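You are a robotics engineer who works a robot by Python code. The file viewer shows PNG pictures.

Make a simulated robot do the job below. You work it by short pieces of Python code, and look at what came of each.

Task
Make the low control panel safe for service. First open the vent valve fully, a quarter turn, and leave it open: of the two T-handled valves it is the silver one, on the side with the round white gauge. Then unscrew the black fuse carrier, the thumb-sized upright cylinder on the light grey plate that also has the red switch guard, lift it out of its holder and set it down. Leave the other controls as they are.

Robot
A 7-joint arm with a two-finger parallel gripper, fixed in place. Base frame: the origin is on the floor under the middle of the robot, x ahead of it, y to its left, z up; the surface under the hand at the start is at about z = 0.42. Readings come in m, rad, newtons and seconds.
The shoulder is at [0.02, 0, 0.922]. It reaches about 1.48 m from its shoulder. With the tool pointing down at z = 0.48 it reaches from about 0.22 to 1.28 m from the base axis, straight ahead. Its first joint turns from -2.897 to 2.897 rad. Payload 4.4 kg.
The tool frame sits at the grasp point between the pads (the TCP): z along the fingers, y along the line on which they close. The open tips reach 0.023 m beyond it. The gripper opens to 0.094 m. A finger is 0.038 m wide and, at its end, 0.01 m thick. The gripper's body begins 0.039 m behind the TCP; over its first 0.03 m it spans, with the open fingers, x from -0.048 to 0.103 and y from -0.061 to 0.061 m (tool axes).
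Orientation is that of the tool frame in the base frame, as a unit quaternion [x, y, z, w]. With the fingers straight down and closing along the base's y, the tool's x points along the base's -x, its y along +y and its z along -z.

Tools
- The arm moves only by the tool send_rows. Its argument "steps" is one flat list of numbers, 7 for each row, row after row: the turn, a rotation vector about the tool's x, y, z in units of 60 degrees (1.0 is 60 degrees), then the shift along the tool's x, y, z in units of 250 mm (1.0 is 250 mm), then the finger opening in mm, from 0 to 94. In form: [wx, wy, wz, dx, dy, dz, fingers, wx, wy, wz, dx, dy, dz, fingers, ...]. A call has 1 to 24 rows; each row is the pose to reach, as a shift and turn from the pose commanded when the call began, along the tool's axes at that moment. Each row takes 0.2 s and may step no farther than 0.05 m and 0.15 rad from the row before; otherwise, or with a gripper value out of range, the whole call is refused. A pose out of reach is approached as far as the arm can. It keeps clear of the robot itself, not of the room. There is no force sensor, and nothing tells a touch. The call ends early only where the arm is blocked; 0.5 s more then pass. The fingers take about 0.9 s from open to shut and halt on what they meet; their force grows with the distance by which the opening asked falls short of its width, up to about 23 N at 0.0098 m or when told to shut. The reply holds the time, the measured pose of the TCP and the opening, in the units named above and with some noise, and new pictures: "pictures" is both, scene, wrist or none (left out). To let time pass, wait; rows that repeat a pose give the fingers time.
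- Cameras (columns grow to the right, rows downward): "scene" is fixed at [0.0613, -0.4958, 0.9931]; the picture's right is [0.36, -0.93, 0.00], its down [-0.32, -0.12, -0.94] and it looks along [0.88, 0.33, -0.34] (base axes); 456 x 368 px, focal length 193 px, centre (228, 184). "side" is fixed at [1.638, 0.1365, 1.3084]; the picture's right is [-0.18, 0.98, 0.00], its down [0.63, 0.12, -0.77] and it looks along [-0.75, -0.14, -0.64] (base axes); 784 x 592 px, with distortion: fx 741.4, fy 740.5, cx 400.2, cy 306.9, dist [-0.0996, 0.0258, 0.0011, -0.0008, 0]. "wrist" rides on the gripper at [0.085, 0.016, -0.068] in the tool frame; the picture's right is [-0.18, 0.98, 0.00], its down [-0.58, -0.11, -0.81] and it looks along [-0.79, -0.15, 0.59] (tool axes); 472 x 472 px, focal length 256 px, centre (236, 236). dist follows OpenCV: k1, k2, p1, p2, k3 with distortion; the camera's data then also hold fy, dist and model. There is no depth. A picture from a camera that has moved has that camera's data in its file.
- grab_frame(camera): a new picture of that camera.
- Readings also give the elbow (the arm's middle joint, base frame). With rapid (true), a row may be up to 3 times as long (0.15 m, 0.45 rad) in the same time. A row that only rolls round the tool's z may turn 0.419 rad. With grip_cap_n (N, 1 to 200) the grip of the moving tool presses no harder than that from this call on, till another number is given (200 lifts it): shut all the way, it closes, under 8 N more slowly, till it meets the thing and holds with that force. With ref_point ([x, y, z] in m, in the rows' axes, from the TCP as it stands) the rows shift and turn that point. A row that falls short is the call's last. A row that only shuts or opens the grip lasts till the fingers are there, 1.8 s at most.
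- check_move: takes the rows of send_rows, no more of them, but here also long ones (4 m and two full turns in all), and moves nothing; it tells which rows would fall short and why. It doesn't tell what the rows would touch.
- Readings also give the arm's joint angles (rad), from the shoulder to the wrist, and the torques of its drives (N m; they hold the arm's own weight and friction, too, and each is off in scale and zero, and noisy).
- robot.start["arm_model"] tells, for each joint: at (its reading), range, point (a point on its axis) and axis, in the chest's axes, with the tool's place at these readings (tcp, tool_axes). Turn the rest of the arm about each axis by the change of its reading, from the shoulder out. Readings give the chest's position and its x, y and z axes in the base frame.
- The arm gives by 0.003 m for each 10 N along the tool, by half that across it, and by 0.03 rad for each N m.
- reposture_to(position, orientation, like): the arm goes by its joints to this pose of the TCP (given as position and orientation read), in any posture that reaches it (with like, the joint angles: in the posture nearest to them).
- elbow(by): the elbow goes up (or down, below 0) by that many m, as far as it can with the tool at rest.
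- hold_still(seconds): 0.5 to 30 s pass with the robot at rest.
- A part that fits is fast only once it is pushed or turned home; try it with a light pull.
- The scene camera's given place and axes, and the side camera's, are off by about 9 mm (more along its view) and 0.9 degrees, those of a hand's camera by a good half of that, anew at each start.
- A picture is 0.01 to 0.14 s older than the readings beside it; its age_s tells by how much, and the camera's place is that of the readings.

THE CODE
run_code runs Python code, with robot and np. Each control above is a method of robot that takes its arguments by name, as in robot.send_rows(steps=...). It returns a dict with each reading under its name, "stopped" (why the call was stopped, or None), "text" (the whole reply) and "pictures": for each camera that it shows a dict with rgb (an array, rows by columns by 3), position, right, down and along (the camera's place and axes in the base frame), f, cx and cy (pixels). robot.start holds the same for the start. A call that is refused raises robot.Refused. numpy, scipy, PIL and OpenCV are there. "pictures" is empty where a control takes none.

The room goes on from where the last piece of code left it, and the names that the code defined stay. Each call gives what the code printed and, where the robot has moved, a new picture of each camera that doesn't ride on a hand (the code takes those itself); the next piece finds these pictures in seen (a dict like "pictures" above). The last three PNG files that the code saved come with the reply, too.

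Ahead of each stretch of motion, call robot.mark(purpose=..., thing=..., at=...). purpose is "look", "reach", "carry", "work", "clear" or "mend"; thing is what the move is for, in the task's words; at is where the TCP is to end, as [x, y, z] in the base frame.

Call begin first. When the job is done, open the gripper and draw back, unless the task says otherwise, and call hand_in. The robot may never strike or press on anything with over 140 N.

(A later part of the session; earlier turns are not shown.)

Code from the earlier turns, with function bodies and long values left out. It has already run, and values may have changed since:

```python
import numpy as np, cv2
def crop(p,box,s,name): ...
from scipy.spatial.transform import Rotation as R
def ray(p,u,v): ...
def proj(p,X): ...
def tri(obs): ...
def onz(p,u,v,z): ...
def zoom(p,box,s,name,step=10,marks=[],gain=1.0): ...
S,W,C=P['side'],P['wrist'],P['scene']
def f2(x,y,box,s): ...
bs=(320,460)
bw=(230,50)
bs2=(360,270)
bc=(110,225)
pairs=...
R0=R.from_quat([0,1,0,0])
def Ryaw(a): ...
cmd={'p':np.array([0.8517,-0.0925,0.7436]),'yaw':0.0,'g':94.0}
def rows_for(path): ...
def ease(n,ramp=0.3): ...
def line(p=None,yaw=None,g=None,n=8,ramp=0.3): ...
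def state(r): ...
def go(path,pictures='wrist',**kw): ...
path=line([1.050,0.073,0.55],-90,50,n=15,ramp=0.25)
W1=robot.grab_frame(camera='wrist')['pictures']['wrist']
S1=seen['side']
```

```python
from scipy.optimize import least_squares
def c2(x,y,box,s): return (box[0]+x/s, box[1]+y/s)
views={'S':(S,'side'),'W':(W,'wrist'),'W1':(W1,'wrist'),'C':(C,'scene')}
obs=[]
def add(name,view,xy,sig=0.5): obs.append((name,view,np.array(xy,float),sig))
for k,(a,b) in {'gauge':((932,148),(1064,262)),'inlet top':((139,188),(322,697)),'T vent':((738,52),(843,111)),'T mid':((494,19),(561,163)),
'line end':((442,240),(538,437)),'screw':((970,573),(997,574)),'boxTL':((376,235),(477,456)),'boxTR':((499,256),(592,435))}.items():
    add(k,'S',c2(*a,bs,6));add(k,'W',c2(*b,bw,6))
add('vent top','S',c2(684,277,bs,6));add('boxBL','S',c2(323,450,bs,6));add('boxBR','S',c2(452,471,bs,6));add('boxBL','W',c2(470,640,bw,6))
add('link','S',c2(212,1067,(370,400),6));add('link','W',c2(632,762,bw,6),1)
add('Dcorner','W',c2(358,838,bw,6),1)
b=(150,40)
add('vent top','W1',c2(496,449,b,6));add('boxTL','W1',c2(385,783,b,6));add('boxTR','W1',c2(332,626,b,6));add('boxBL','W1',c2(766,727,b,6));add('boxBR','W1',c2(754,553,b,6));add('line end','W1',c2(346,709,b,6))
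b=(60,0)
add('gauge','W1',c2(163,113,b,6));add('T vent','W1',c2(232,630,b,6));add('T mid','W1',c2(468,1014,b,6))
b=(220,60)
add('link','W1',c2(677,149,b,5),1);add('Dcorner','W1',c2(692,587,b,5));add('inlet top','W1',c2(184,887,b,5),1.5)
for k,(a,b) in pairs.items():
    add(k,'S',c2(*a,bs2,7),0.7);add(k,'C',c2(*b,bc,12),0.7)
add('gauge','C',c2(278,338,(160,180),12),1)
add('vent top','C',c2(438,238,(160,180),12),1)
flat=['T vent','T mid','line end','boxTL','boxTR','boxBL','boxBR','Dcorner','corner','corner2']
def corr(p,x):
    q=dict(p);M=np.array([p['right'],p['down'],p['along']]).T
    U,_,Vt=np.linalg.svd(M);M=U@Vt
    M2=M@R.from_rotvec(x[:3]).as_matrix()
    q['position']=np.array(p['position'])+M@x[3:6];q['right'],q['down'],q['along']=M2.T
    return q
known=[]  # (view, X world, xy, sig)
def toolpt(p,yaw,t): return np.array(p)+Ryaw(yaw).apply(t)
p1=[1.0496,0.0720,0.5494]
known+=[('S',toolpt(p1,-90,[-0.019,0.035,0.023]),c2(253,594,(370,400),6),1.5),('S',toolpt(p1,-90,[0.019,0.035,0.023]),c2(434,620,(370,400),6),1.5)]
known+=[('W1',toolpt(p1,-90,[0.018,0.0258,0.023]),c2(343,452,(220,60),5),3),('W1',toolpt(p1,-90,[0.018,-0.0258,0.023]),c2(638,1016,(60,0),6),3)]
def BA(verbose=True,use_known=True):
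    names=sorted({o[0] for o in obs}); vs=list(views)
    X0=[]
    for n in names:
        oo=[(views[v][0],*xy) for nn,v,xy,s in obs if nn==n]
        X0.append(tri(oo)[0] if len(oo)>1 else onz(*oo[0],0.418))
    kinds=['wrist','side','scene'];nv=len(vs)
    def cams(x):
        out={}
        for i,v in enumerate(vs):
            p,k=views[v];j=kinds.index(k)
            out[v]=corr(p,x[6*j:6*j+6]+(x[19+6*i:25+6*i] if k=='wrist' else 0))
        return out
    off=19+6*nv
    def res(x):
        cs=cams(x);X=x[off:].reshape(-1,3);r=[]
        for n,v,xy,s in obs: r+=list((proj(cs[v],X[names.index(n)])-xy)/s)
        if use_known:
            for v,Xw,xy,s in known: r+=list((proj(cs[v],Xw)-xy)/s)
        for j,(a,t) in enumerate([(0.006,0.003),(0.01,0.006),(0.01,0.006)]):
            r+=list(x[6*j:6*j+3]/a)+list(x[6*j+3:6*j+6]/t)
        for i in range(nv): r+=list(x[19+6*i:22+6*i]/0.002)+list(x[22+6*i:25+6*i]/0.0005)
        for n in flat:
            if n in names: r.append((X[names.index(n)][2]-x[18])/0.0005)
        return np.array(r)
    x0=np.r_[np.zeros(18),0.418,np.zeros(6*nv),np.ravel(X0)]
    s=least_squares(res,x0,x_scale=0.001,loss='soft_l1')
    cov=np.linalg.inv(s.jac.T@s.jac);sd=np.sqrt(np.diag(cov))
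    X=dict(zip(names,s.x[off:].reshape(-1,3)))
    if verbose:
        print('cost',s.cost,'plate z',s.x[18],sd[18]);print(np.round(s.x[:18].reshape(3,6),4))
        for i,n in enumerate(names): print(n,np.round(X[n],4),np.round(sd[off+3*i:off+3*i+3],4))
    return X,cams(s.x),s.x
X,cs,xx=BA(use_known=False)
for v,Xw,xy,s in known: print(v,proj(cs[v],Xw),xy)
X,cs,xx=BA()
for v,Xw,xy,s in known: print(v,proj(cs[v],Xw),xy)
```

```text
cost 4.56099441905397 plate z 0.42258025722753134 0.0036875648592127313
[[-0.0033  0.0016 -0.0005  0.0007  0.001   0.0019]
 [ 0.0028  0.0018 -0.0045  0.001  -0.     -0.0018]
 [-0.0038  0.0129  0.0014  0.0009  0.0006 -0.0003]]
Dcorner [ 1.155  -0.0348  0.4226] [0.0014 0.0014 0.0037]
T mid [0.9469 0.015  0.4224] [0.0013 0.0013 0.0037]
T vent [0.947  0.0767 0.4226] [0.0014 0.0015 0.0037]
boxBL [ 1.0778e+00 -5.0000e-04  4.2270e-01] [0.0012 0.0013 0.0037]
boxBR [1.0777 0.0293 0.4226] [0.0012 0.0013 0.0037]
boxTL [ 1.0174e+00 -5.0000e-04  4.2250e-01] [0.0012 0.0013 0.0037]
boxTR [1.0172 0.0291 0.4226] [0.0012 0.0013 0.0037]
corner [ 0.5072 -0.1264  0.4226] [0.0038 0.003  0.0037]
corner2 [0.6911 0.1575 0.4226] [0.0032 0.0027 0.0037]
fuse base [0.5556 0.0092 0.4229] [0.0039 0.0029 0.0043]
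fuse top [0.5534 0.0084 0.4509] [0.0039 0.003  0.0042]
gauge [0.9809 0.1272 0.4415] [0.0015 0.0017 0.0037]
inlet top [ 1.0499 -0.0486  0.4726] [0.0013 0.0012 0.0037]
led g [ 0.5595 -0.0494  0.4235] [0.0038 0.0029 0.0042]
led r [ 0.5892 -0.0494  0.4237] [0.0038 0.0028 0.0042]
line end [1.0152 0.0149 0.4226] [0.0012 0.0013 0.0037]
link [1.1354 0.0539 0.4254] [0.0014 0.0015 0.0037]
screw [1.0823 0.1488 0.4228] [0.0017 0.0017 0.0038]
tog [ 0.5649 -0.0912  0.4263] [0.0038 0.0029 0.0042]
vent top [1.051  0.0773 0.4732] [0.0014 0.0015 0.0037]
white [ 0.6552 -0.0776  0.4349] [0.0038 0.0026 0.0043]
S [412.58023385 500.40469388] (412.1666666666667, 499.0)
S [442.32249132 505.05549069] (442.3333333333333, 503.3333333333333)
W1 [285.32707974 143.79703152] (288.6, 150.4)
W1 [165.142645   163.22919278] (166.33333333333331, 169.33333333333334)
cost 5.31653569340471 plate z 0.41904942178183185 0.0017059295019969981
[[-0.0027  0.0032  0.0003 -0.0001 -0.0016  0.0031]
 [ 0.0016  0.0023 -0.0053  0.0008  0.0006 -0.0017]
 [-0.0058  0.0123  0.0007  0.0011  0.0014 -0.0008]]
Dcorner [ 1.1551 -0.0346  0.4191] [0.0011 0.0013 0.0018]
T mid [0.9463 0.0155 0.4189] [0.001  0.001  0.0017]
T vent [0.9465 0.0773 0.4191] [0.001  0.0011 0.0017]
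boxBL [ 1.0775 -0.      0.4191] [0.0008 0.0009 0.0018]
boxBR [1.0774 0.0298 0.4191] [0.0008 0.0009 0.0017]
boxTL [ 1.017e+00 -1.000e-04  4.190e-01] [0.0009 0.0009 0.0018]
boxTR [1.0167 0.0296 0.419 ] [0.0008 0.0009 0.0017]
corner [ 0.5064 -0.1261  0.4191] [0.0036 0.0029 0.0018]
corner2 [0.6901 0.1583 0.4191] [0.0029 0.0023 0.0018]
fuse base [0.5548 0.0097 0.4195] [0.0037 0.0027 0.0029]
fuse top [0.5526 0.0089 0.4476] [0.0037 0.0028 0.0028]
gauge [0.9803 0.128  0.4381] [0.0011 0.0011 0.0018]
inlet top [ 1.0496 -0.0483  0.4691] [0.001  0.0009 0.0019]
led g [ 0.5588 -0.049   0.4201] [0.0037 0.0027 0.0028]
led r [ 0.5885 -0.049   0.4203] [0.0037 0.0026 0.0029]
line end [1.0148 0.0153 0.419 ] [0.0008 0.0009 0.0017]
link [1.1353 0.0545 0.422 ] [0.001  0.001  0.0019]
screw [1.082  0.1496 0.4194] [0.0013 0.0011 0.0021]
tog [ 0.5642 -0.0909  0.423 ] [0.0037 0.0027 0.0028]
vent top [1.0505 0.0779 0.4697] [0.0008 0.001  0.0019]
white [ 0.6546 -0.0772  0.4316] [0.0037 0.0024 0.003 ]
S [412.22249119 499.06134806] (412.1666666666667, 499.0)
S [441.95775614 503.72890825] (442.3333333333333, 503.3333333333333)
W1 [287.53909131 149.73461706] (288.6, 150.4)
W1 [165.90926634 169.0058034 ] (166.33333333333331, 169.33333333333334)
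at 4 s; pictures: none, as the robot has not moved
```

```python
# valve body height from side picture: front face bottom/top
print(onz(cs['S'],*c2(668,458,bs,6),0.419))
for z in (0.435,0.44,0.445): print(z,onz(cs['S'],*c2(672,396,bs,6),z))
robot.mark(purpose='reach',thing='vent valve',at=[1.0505,0.0782,0.472])
a=cmd['p'].copy();b_=np.array([1.0505,0.0783,0.4725])
path=[]
for s in ease(7,0.45):
    p=a+s*(b_-a); sx=min(1,s*1.6); p[:2]=a[:2]+sx*(b_-a)[:2]
    path.append((p,-90,50+s*(34-50)))
r=go(path)
W2=robot.grab_frame(camera='wrist')['pictures']['wrist']
zoom(W2,(100,80,380,340),4,'a.png',step=20,gain=1.3,marks=[proj(corr(W2,xx[:6]),X['vent top'])-0.5])
S2=robot.grab_frame(camera='side')['pictures']['side']
zoom(S2,(370,450,520,570),6,'b.png',gain=1.3)
```

```text
[1.06460252 0.07804152 0.419     ]
0.435 [1.05858292 0.07746217 0.435     ]
0.44 [1.06190624 0.07780625 0.44      ]
0.445 [1.06522955 0.07815033 0.445     ]
t 6.2 pos [1.0495, 0.0781, 0.4716] yaw/tilt [-9.e+01  8.e-02  8.e-02] grip 0.034 stopped None
  q [-0.075, 1.002, 0.367, 1.145, -0.002, 0.63, 1.646] tau [2.56, -77.91, -41.1, -19.13, 0.1, -0.19, 0.13]
  cmd [1.0505 0.0783 0.4725] -90.0 34.0
at 6 s; pictures: scene, side, a.png, b.png
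```

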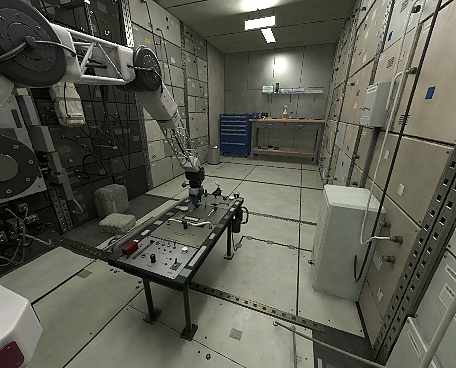

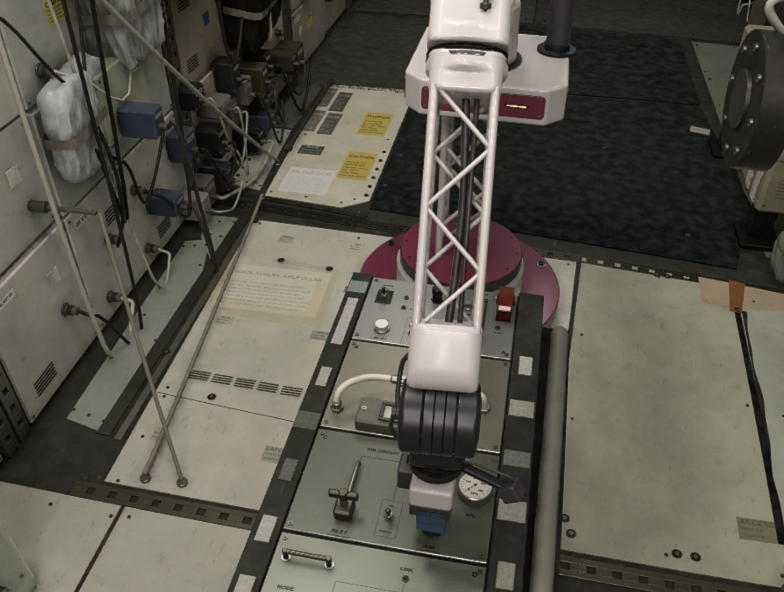

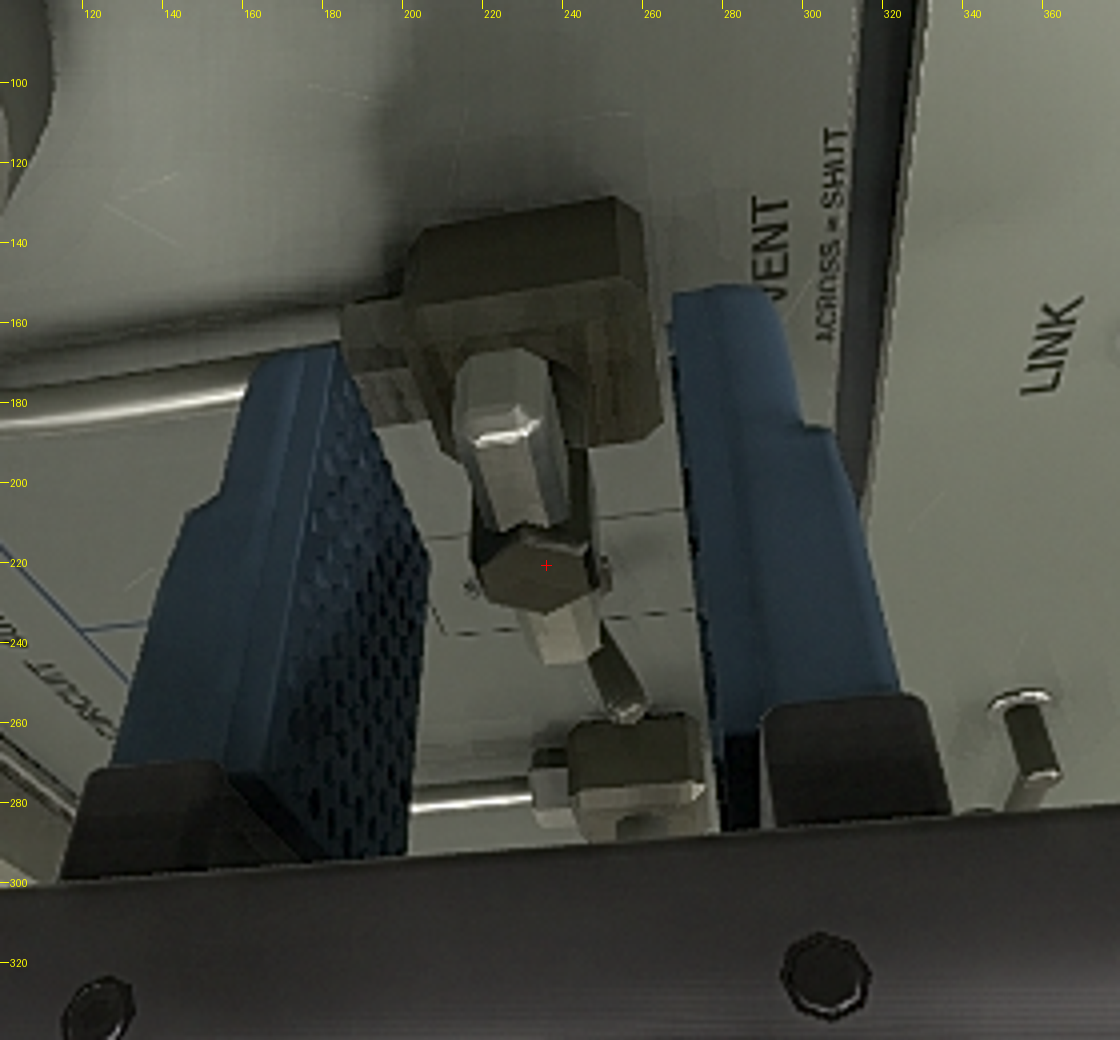

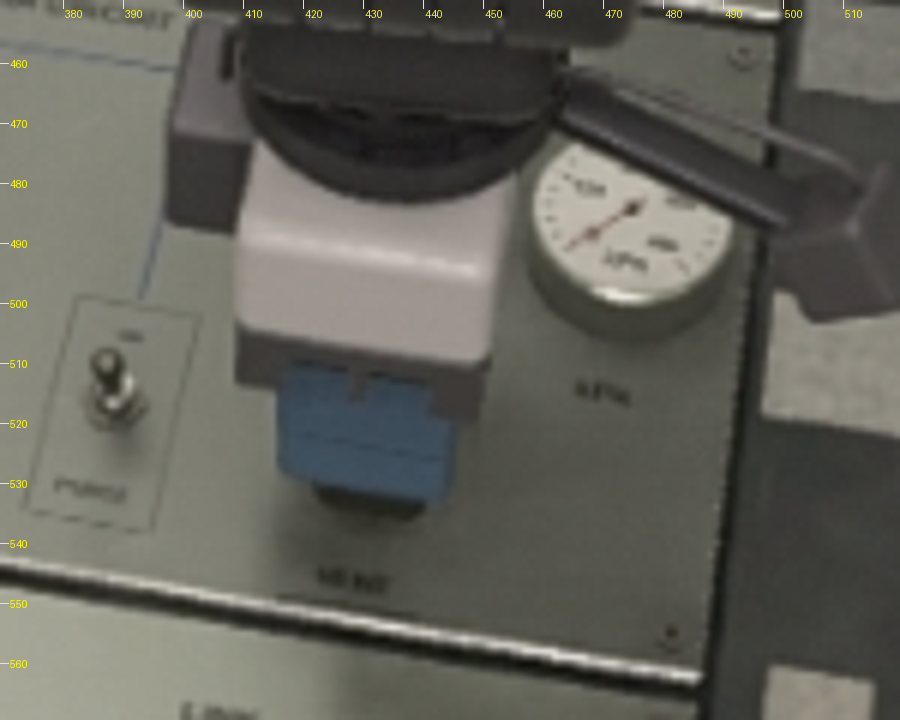

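```python
views['W2']=(W2,'wrist');b=(100,80)
add('vent top','W2',c2(537,577,b,4),0.7);add('boxTL','W2',c2(445,634,b,4),0.8)
add('T mid','W2',c2(85,631,b,4),0.8)
X,cs,xx=BA()
for n,v,xy,s in obs:
    if v=='W2': print(n,proj(cs[v],X[n]),xy)
print(W2['position'])
for i in range(3):
    r=robot.grab_frame(camera='wrist'); print(r.get('position'),r['pictures']['wrist']['position'])
```

```text
cost 6.950018963794031 plate z 0.419281373433596 0.0017126151706996805
[[-0.0037  0.0024 -0.0005  0.0004 -0.0021  0.0033]
 [ 0.0018  0.0015 -0.0048  0.0016  0.0008 -0.0006]
 [-0.0055  0.0124  0.0006  0.0011  0.0013 -0.0006]]
Dcorner [ 1.1546 -0.0344  0.4193] [0.0011 0.0012 0.0018]
T mid [0.9463 0.0153 0.4192] [0.0009 0.001  0.0017]
T vent [0.9464 0.0771 0.4193] [0.001  0.001  0.0017]
boxBL [ 1.0773e+00 -1.0000e-04  4.1940e-01] [0.0008 0.0009 0.0018]
boxBR [1.0772 0.0298 0.4193] [0.0008 0.0009 0.0018]
boxTL [ 1.0168e+00 -1.0000e-04  4.1920e-01] [0.0008 0.0009 0.0018]
boxTR [1.0166 0.0295 0.4193] [0.0008 0.0009 0.0018]
corner [ 0.5067 -0.1262  0.4193] [0.0036 0.0029 0.0018]
corner2 [0.6903 0.158  0.4193] [0.0028 0.0023 0.0018]
fuse base [0.555  0.0095 0.4197] [0.0036 0.0027 0.0029]
fuse top [0.5528 0.0087 0.4477] [0.0037 0.0027 0.0028]
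gauge [0.9803 0.1277 0.4382] [0.0011 0.001  0.0018]
inlet top [ 1.0494 -0.0483  0.4693] [0.001  0.0009 0.0019]
led g [ 0.559  -0.0491  0.4203] [0.0036 0.0027 0.0028]
led r [ 0.5887 -0.0492  0.4205] [0.0036 0.0026 0.0029]
line end [1.0147 0.0152 0.4193] [0.0008 0.0009 0.0018]
link [1.135  0.0543 0.4221] [0.001 0.001 0.002]
screw [1.0818 0.1494 0.4195] [0.0013 0.0011 0.0021]
tog [ 0.5645 -0.091   0.4232] [0.0036 0.0027 0.0028]
vent top [1.0504 0.078  0.4704] [0.0008 0.001  0.0017]
white [ 0.6548 -0.0773  0.4318] [0.0036 0.0024 0.003 ]
vent top [234.4318501  224.07646771] [234.25 224.25]
boxTL [211.62504877 238.87683561] [211.25 238.5 ]
T mid [120.98152227 237.28481718] [121.25 237.75]
[1.066  0.1628 0.5423]
None [1.066  0.1628 0.5423]
None [1.066  0.1628 0.5423]
None [1.066  0.1628 0.5423]
at 6 s; pictures: none, as the robot has not moved
```

```python
robot.mark(purpose='work',thing='vent valve',at=[1.0505,0.0783,0.4725])
r=go([(cmd['p'],-90,0)],pictures='none')
g0=r['grip_width']
r=go(line(yaw=-70,n=4,ramp=0.3))
W3=r['pictures']['wrist']
zoom(W3,(100,80,380,340),4,'a.png',step=20,gain=1.3)
```

```text
t 6.8 pos [1.0502, 0.0771, 0.4732] yaw/tilt [-9.e+01  8.e-02  8.e-02] grip 0.0149 stopped None
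  q [-0.075, 1.002, 0.365, 1.145, 0.0, 0.63, 1.646] tau [1.77, -76.51, -40.03, -17.87, 0.12, -0.07, 0.13]
  cmd [1.0505 0.0783 0.4725] -90.0 0.0
t 8.0 pos [1.0505, 0.0771, 0.4732] yaw/tilt [-7.021e+01 -7.000e-02  9.000e-02] grip 0.0149 stopped None
  q [-0.075, 1.0, 0.368, 1.141, 0.0, 0.63, 1.3] tau [2.78, -76.92, -41.12, -19.11, 0.22, -0.48, 0.1]
  cmd [1.0505 0.0783 0.4725] -70.0 0.0
at 8 s; pictures: scene, side, a.png
```

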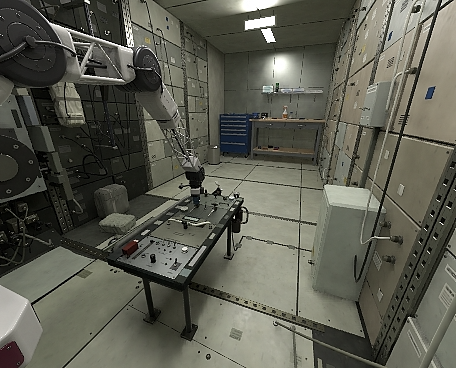

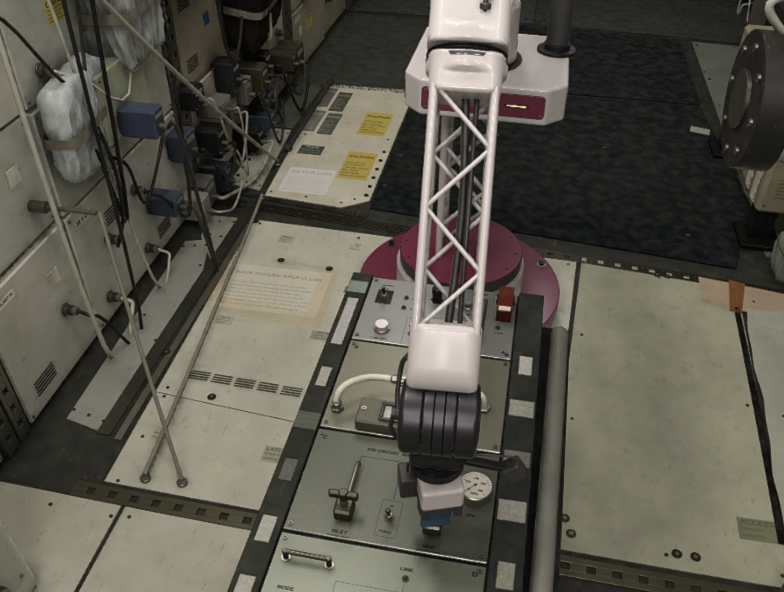

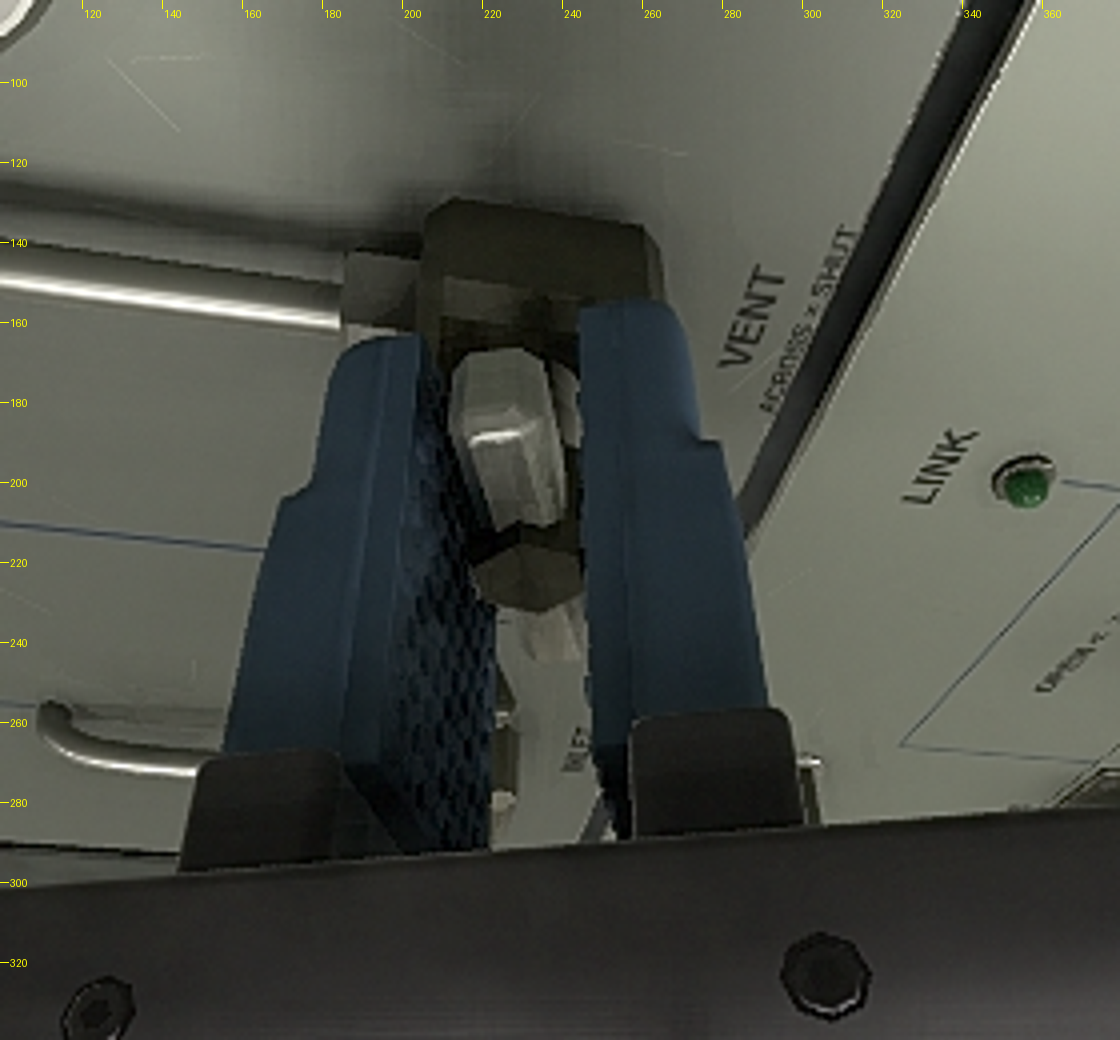

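```python
r=go(line(yaw=3,n=9,ramp=0.3))
W4=robot.grab_frame(camera='wrist')['pictures']['wrist']
zoom(W4,(100,20,380,300),4,'a.png',step=20,gain=1.3)
zoom(W3,(190,140,280,260),8,'b.png',gain=1.6)
zoom(W4,(190,140,280,260),8,'c.png',gain=1.6)
```

```text
t 10.0 pos [1.0502, 0.0779, 0.473] yaw/tilt [ 2.86  0.   -0.  ] grip 0.015 stopped None
  q [-0.077, 0.998, 0.377, 1.134, 0.0, 0.634, 0.026] tau [7.28, -76.7, -39.78, -17.97, -0.23, 0.04, 0.32]
  cmd [1.0505 0.0783 0.4725] 3.0 0.0
at 10 s; pictures: scene, side, a.png, b.png, c.png
```

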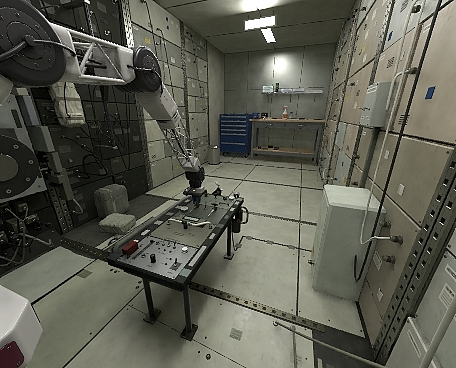

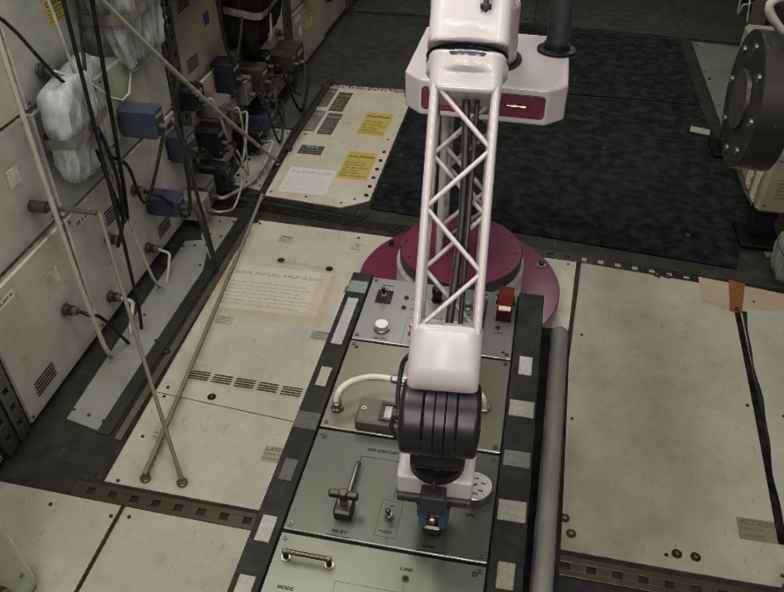

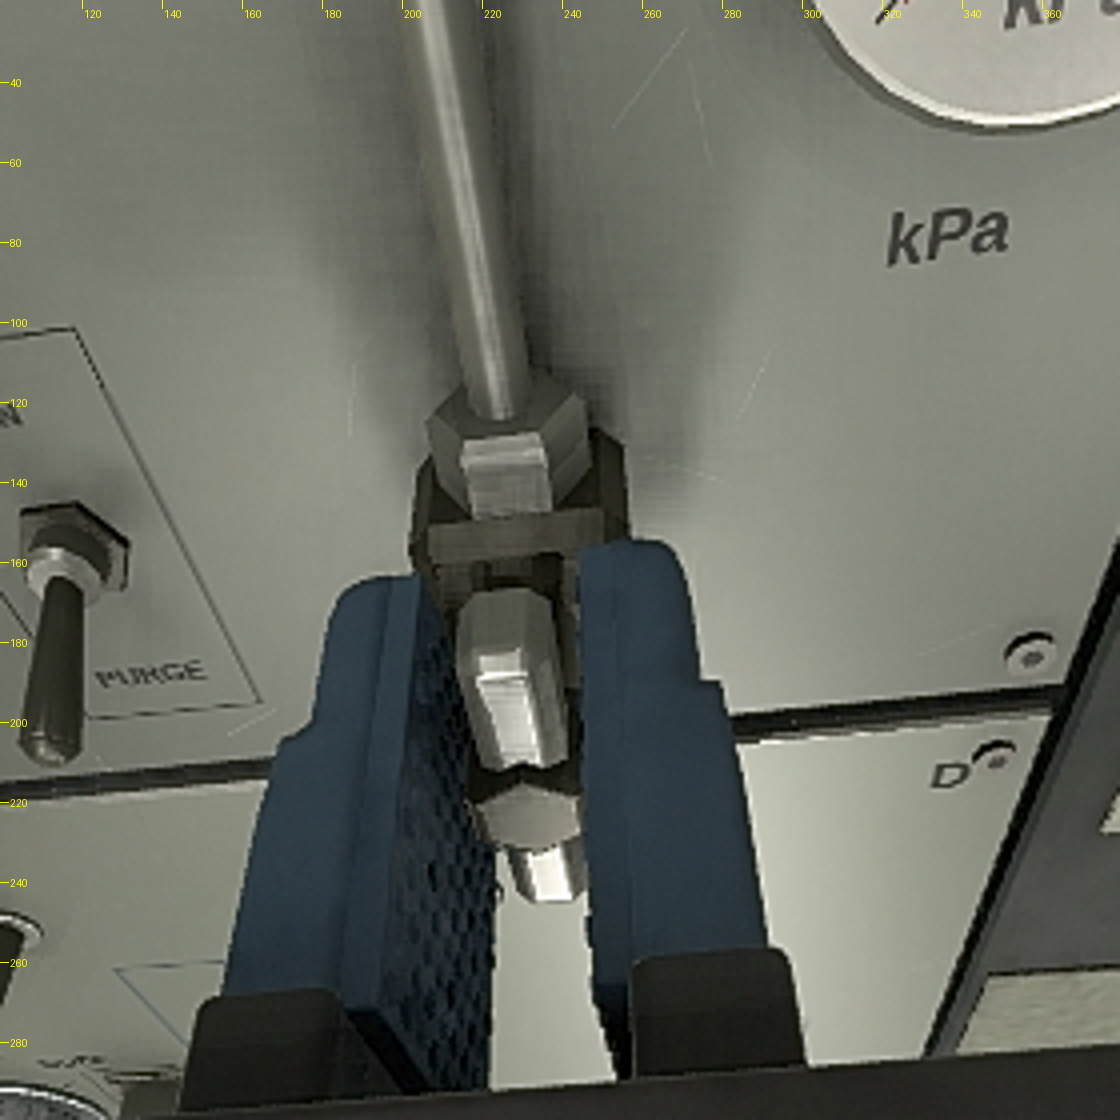

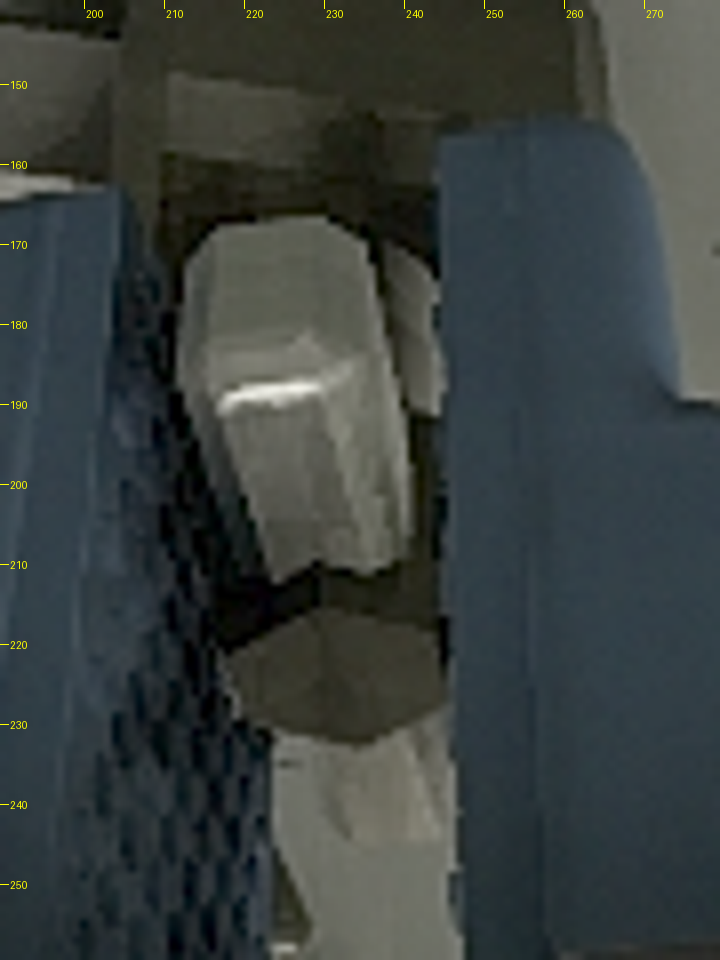

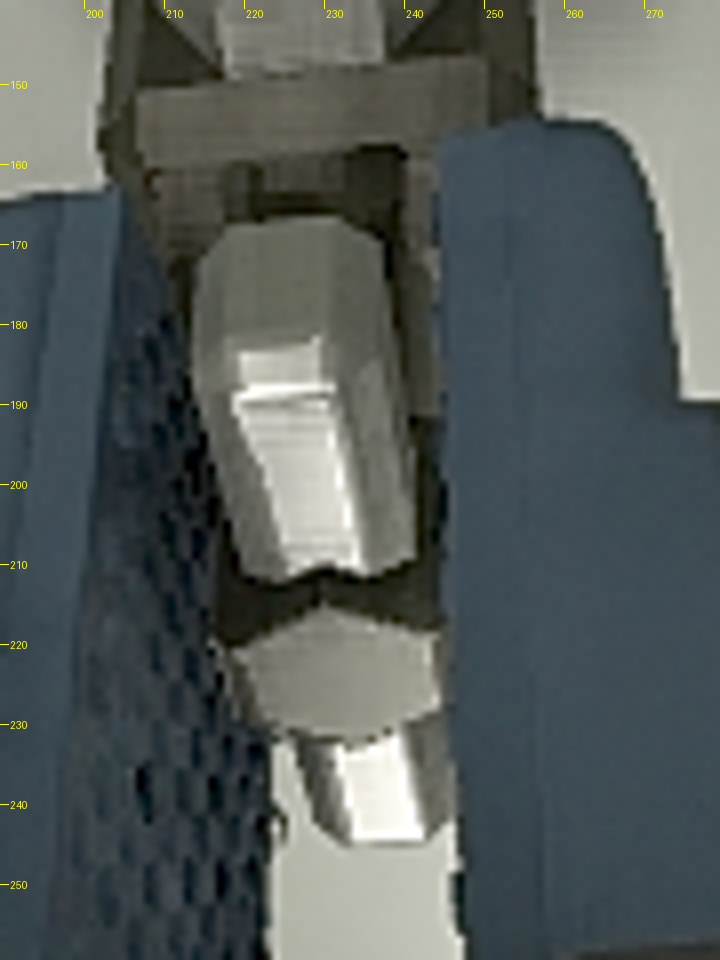

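```python
def wc(p): return corr(p,xx[:6])
def ang(p,a,b,z): 
    A=onz(wc(p),*a,z);B=onz(wc(p),*b,z);d=B-A;return np.round(A,4),np.round(B,4),np.degrees(np.arctan2(d[1],d[0]))
print('after',ang(W4,c2(283,400,(190,140),8),c2(388,842,(190,140),8),0.468))
print('mid',ang(W3,c2(268,402,(190,140),8),c2(396,843,(190,140),8),0.468))
print('before',ang(W2,c2(503,440,(100,80),4),c2(567,662,(100,80),4),0.468))
print('pipe',ang(W4,c2(440,0,(100,20),4),c2(499,400,(100,20),4),0.429))
print('seam',ang(W4,c2(0,800,(100,20),4),c2(1055,686,(100,20),4),0.419))
```

```text
after (array([1.0332, 0.0767, 0.468 ]), array([1.0702, 0.0769, 0.468 ]), np.float64(0.34946499702367306))
mid (array([1.0438, 0.095 , 0.468 ]), array([1.0559, 0.06  , 0.468 ]), np.float64(-70.90868213168852))
before (array([1.0501, 0.0954, 0.468 ]), array([1.0498, 0.0574, 0.468 ]), np.float64(-90.33427865792207))
pipe (array([0.9928, 0.0774, 0.429 ]), array([1.028 , 0.0763, 0.429 ]), np.float64(-1.6505840101808362))
seam (array([ 1.0964, -0.0273,  0.419 ]), array([1.0924, 0.1548, 0.419 ]), np.float64(91.24867818827236))
at 10 s; pictures: none, as the robot has not moved
```

```python
robot.mark(purpose='clear',thing='vent valve',at=[1.0505,0.0783,0.51])
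r=go([(cmd['p'],3,36)],pictures='none')
def poly_path(pts,n,ramp=0.25,rad=0.03):
    # rounded polyline, sampled by eased arc length
    pts=[np.array(p,float) for p in pts];D=[pts[0]]
    for i in range(1,len(pts)-1):
        a,b,c=pts[i-1:i+2];ra=min(rad,np.linalg.norm(a-b)*0.5);rc=min(rad*2,np.linalg.norm(c-b)*0.5)
        A=b+(a-b)/np.linalg.norm(a-b)*ra;Cc=b+(c-b)/np.linalg.norm(c-b)*rc
        for t in np.linspace(0,1,20): D.append((1-t)**2*A+2*t*(1-t)*b+t*t*Cc)
    D.append(pts[-1]);D=np.array(D);L=np.r_[0,np.cumsum(np.linalg.norm(np.diff(D,axis=0),axis=1))]
    return np.array([[np.interp(s*L[-1],L,D[:,k]) for k in range(3)] for s in ease(n,ramp)])
pp=poly_path([cmd['p'],[1.0505,0.0783,0.56],[0.554,0.009,0.535]],24,ramp=0.17,rad=0.045)
ys=np.r_[[0]*4,ease(20,0.15)]
path=[(p,3+s*(-135-3),36+s*(46-36)) for p,s in zip(pp,ys)]
for p,y,g in path[:8]: print(np.round(p,3),round(y,1))
print(np.abs(np.diff([y for p,y,g in path])).max())
print(robot.check_move(steps=rows_for(path))['text'])
robot.mark(purpose='reach',thing='fuse carrier',at=[0.554,0.009,0.535])
r=go(path,pictures='none')
W5=robot.grab_frame(camera='wrist')['pictures']['wrist']
S5=robot.grab_frame(camera='side')['pictures']['side']
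zoom(W5,(0,0,472,472),2,'a.png',step=50)
zoom(W5,(170,40,300,170),8,'b.png',gain=1.6,marks=[proj(wc(W5),X['fuse top'])-0.5])
zoom(S5,(320,460,510,560),6,'c.png')
```

```text
t 10.8 pos [1.0498, 0.0774, 0.4729] yaw/tilt [ 2.98  0.   -0.  ] grip 0.036 stopped None
  q [-0.075, 0.997, 0.377, 1.136, 0.0, 0.632, 0.023] tau [2.52, -77.08, -41.57, -19.27, -0.04, -0.23, 0.23]
  cmd [1.0505 0.0783 0.4725] 3.0 36.0
[1.05  0.078 0.474] 3.0
[1.05  0.078 0.483] 3.0
[1.05  0.078 0.502] 3.0
[1.049 0.078 0.528] 3.0
[1.029 0.075 0.547] 2.3
[1.002 0.072 0.555] -1.8
[0.974 0.068 0.556] -9.2
[0.946 0.064 0.555] -17.3
8.117647058823536
every row is in reach
t 15.9 pos [0.5543, 0.0086, 0.5343] yaw/tilt [-134.82    0.     -0.  ] grip 0.045 stopped None
  q [-0.016, 0.398, 0.733, 1.965, -0.009, 0.044, 2.379] tau [2.73, -46.0, -26.89, -5.05, -0.02, -0.09, 0.1]
  cmd [0.554 0.009 0.535] -135.0 46.0
at 16 s; pictures: scene, side, a.png, b.png, c.png
```

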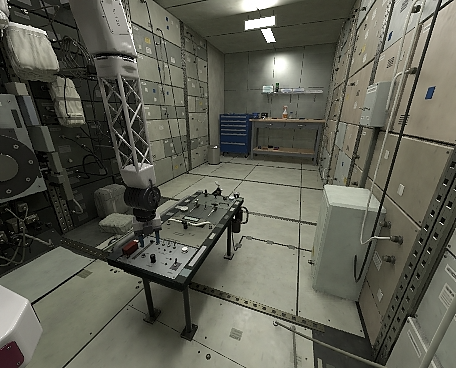

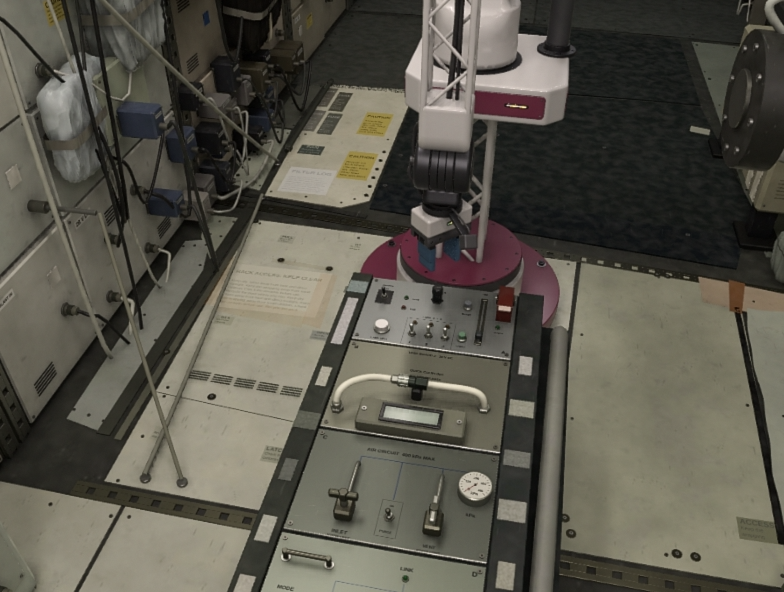

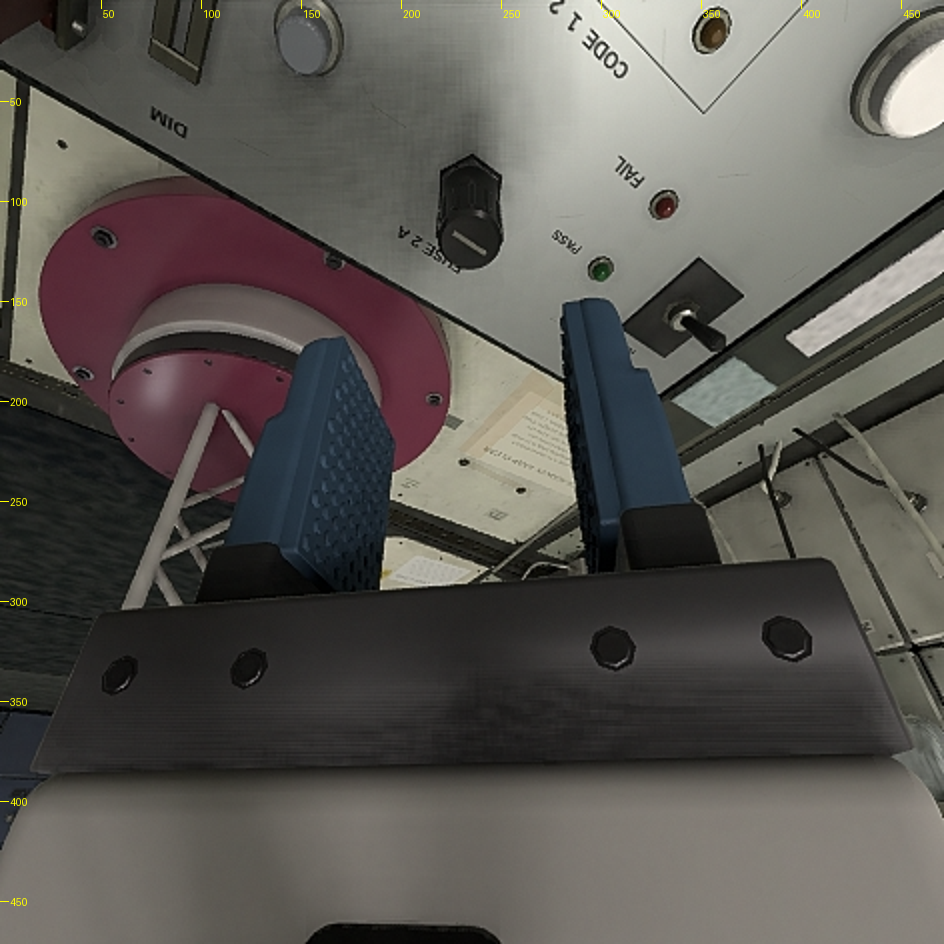

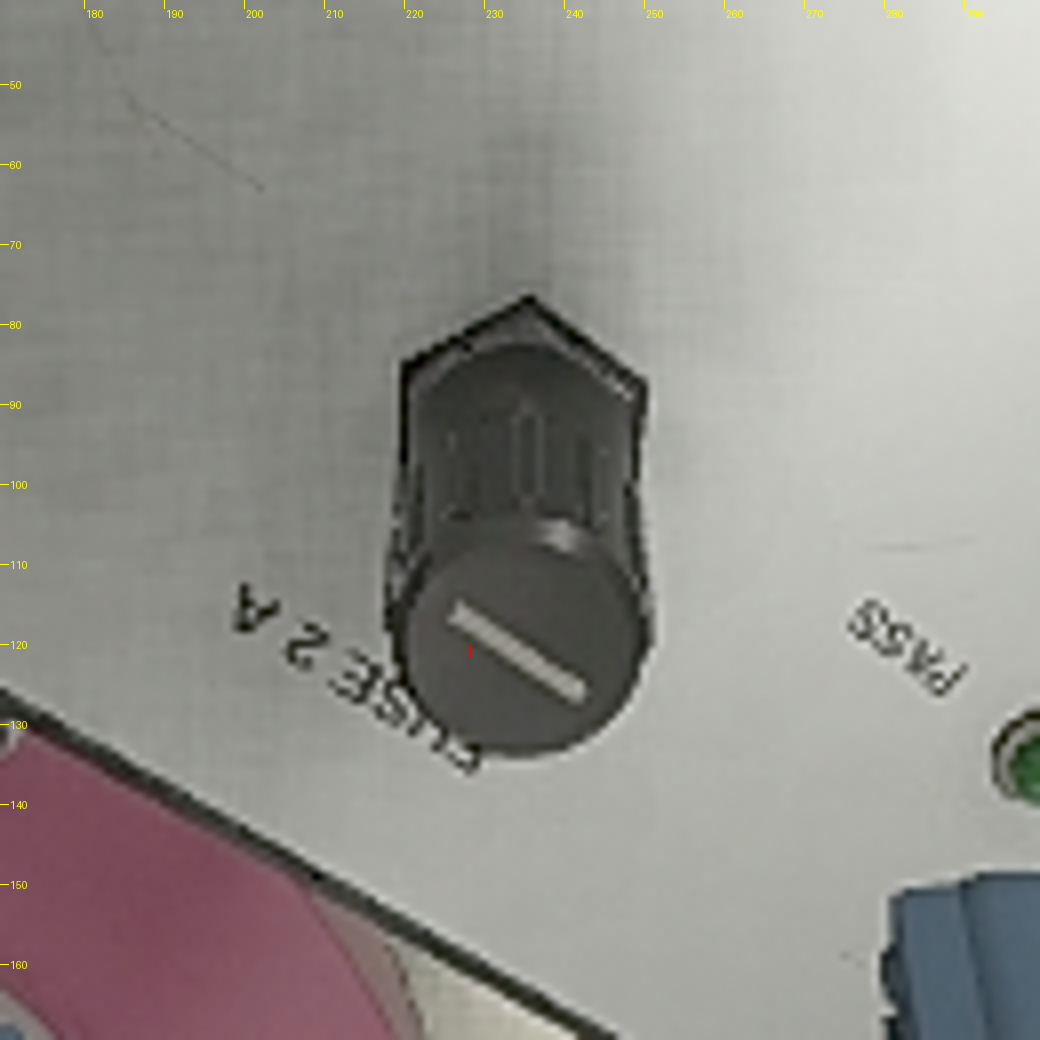

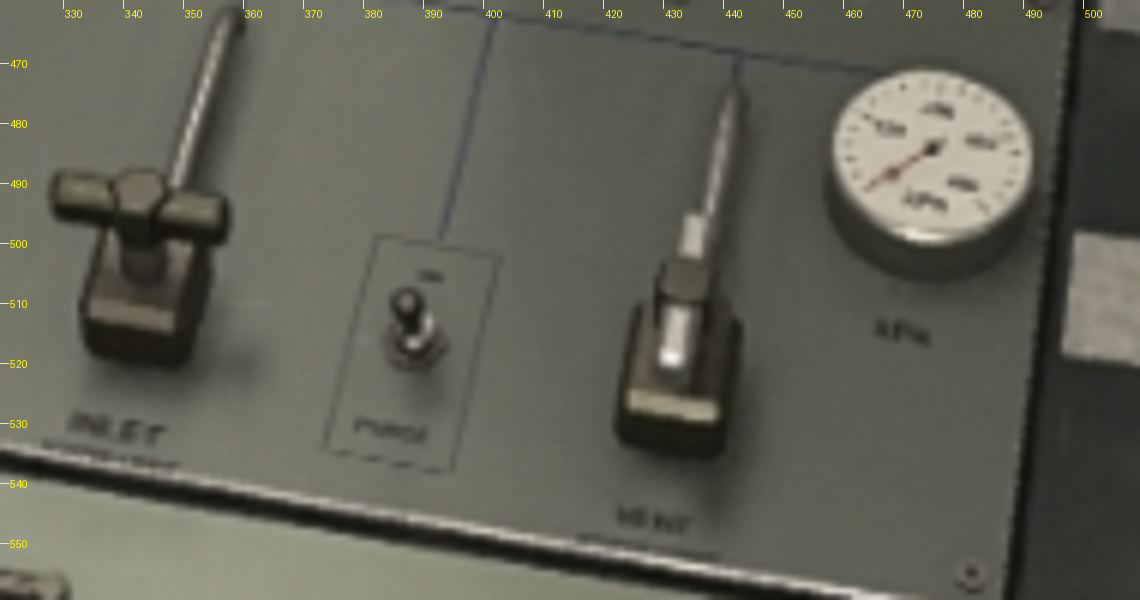

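```python
views['W5']=(W5,'wrist');views['W4']=(W4,'wrist');views['W3']=(W3,'wrist')
add('fuse top','W5',c2(518,651,(170,40),8),0.5)
add('led g','W5',(301,135.2),1);add('led r','W5',(333,103),1);add('tog','W5',(341,159),2)
add('dash','W5',(352,56.3),0.7);add('dash','S',c2(333,331,bs2,7),1);flat.append('dash')
b=(100,20)
add('vent top','W4',c2(530,816,b,4),0.7);add('boxTR','W4',c2(75,328,b,4),0.7);add('boxBR','W4',c2(261,702,b,4),0.7);add('screw','W4',c2(1031,657,b,4),1);add('Dcorner','W4',c2(116,970,b,4),0.8)
b=(100,80)
add('vent top','W3',c2(530,577,b,4),0.7);add('Dcorner','W3',c2(901,745,b,4),0.8);add('link','W3',c2(1026,489,b,4),1.5)
X,cs,xx=BA()
p=cs['W5'];b=(170,40)
ft=X['fuse top']
print('top L/R',onz(p,*c2(392,640,b,8),ft[2]-0.001),onz(p,*c2(652,625,b,8),ft[2]-0.001))
for k,v in {'hex0':(529,294),'hex1':(400,362),'hex2':(648,381)}.items(): print(k,onz(p,*c2(*v,b,8),xx[18]))
# heights along near side of carrier
o=p['position'];dn=(o-ft)[:2];dn/=np.linalg.norm(dn)
for rad in (0.008,0.009,0.01):
    print(rad,[ (z,np.round((proj(p,[*(ft[:2]+rad*dn),z])-b)*8).tolist()) for z in (0.419,0.422,0.425,0.428,0.431,0.445,0.448)])
zoom(W5,(205,65,265,140),14,'a.png',gain=2.2)
zoom(S5,(420,275,455,310),24,'b.png',gain=2.2)
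```

```text
cost 11.513882492353416 plate z 0.42024996612131044 0.0014826370755985992
[[-0.0073  0.0037 -0.0025  0.0008 -0.0024  0.0027]
 [ 0.0018 -0.0009 -0.0083  0.003   0.0012  0.0007]
 [-0.0045  0.0125 -0.0014  0.0026  0.0003  0.0014]]
Dcorner [ 1.1554 -0.0337  0.4203] [0.0009 0.0011 0.0016]
T mid [0.9471 0.015  0.4202] [0.0007 0.0007 0.0015]
T vent [0.9471 0.0768 0.4202] [0.0007 0.0006 0.0015]
boxBL [1.0781e+00 1.0000e-04 4.2030e-01] [0.0007 0.0007 0.0015]
boxBR [1.0777 0.0297 0.4202] [0.0006 0.0007 0.0015]
boxTL [ 1.0176e+00 -1.0000e-04  4.2010e-01] [0.0007 0.0007 0.0015]
boxTR [1.0176 0.0296 0.4203] [0.0006 0.0006 0.0015]
corner [ 0.5096 -0.1279  0.4203] [0.0023 0.0018 0.0016]
corner2 [0.6916 0.1562 0.4203] [0.0021 0.0015 0.0016]
dash [ 0.6164 -0.0384  0.4203] [0.0009 0.001  0.0016]
fuse base [0.5574 0.0076 0.421 ] [0.0026 0.0017 0.0027]
fuse top [0.5557 0.006  0.4494] [0.0014 0.0011 0.0026]
gauge [0.9808 0.1274 0.439 ] [0.0007 0.0006 0.0016]
inlet top [ 1.0505 -0.0481  0.4701] [0.0009 0.0008 0.0017]
led g [ 0.5621 -0.0509  0.4218] [0.0014 0.0015 0.0024]
led r [ 0.592  -0.0508  0.4222] [0.0011 0.0014 0.0023]
line end [1.0155 0.0152 0.4203] [0.0007 0.0007 0.0015]
link [1.1354 0.0546 0.423 ] [0.0007 0.0008 0.0016]
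screw [1.0824 0.1492 0.4213] [0.0008 0.0007 0.0016]
tog [ 0.5668 -0.0927  0.4242] [0.0017 0.0017 0.0024]
vent top [1.0507 0.0775 0.47  ] [0.0005 0.0005 0.0014]
white [ 0.6574 -0.0786  0.4331] [0.0027 0.0017 0.0028]
top L/R [0.55041142 0.0141781  0.44838629] [ 0.5627966  -0.00160989  0.44838629]
hex0 [0.56716009 0.01287883 0.42024997]
hex1 [0.55691521 0.01868282 0.42024997]
hex2 [0.56733358 0.0010171  0.42024997]
0.008 [(0.419, [519.0, 358.0]), (0.422, [519.0, 375.0]), (0.425, [519.0, 392.0]), (0.428, [519.0, 410.0]), (0.431, [519.0, 428.0]), (0.445, [518.0, 518.0]), (0.448, [518.0, 538.0])]
0.009 [(0.419, [519.0, 345.0]), (0.422, [519.0, 362.0]), (0.425, [519.0, 379.0]), (0.428, [519.0, 397.0]), (0.431, [519.0, 415.0]), (0.445, [518.0, 504.0]), (0.448, [518.0, 525.0])]
0.01 [(0.419, [519.0, 332.0]), (0.422, [519.0, 349.0]), (0.425, [519.0, 366.0]), (0.428, [519.0, 383.0]), (0.431, [519.0, 401.0]), (0.445, [518.0, 491.0]), (0.448, [518.0, 511.0])]
at 16 s; pictures: a.png, b.png
```

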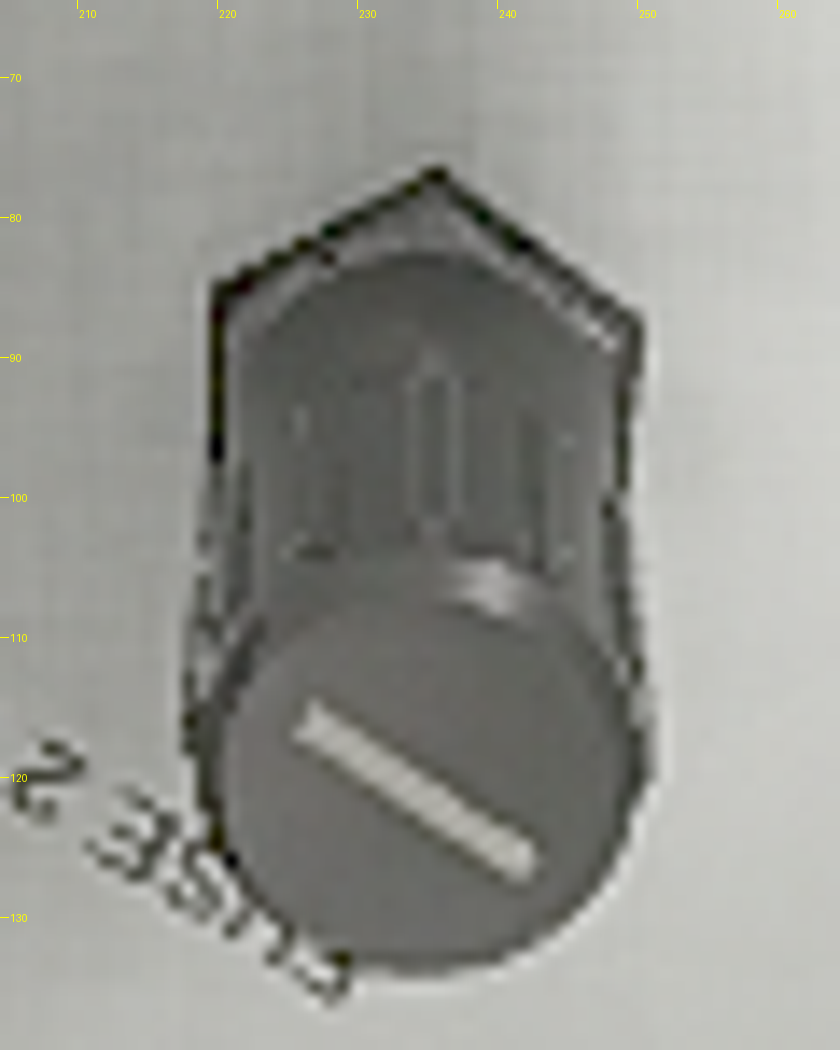

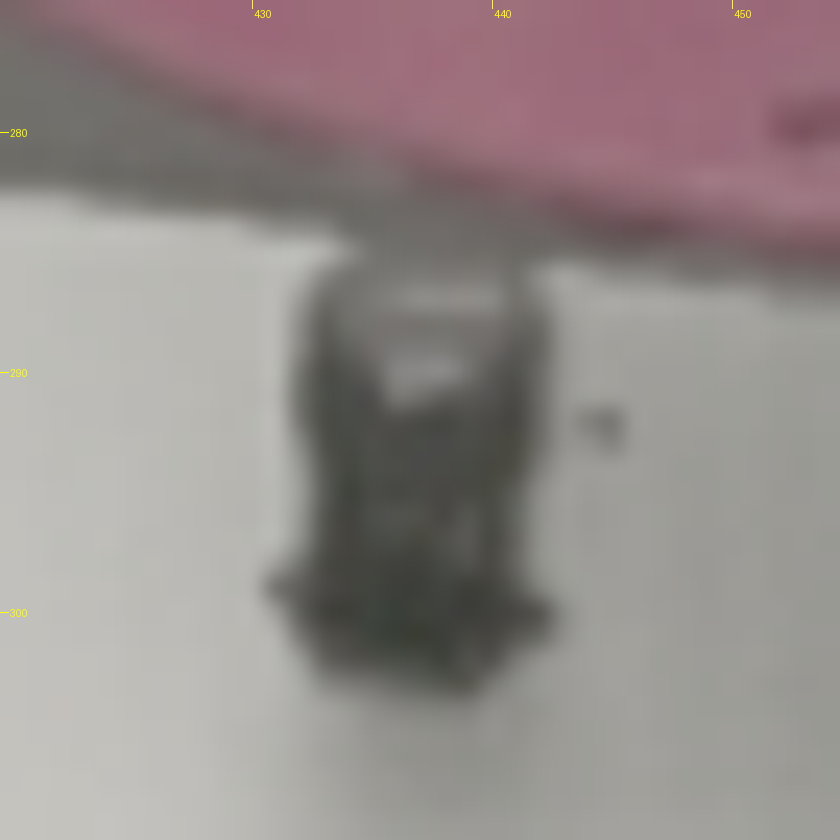

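```python
a=cmd['p'].copy();b_=np.array([0.5568,0.0071,0.457])
path=[]
e1=np.r_[ease(6,0.3),1,1]
for s,sx in zip(ease(8,0.45),e1):
    p=a+s*(b_-a); p[:2]=a[:2]+sx*(b_-a)[:2]
    path.append((p,-135-30*sx,46+s*(36-46)))
print(robot.check_move(steps=rows_for(path))['text'])
robot.mark(purpose='reach',thing='fuse carrier',at=b_.tolist())
r=go(path,pictures='none')
W6=robot.grab_frame(camera='wrist')['pictures']['wrist']
print(W6['position'])
zoom(W6,(150,110,330,290),6,'a.png',gain=1.8,marks=[proj(wc(W6),[0.557,0.0069,0.451])-0.5])
zoom(robot.grab_frame(camera='side')['pictures']['side'],(390,230,490,330),9,'b.png',gain=1.6)
```

```text
every row is in reach
t 17.8 pos [0.558, 0.0062, 0.456] yaw/tilt [-1.6483e+02  1.3000e-01  1.0000e-01] grip 0.0363 stopped None
  q [-0.01, 0.442, 0.902, 1.791, 0.195, 0.009, 2.691] tau [2.15, -47.56, -26.84, -4.32, 0.01, -0.24, 0.2]
  cmd [0.5568 0.0071 0.457 ] -165.0 36.0
[0.6442 0.0116 0.5244]
at 18 s; pictures: scene, side, a.png, b.png
```

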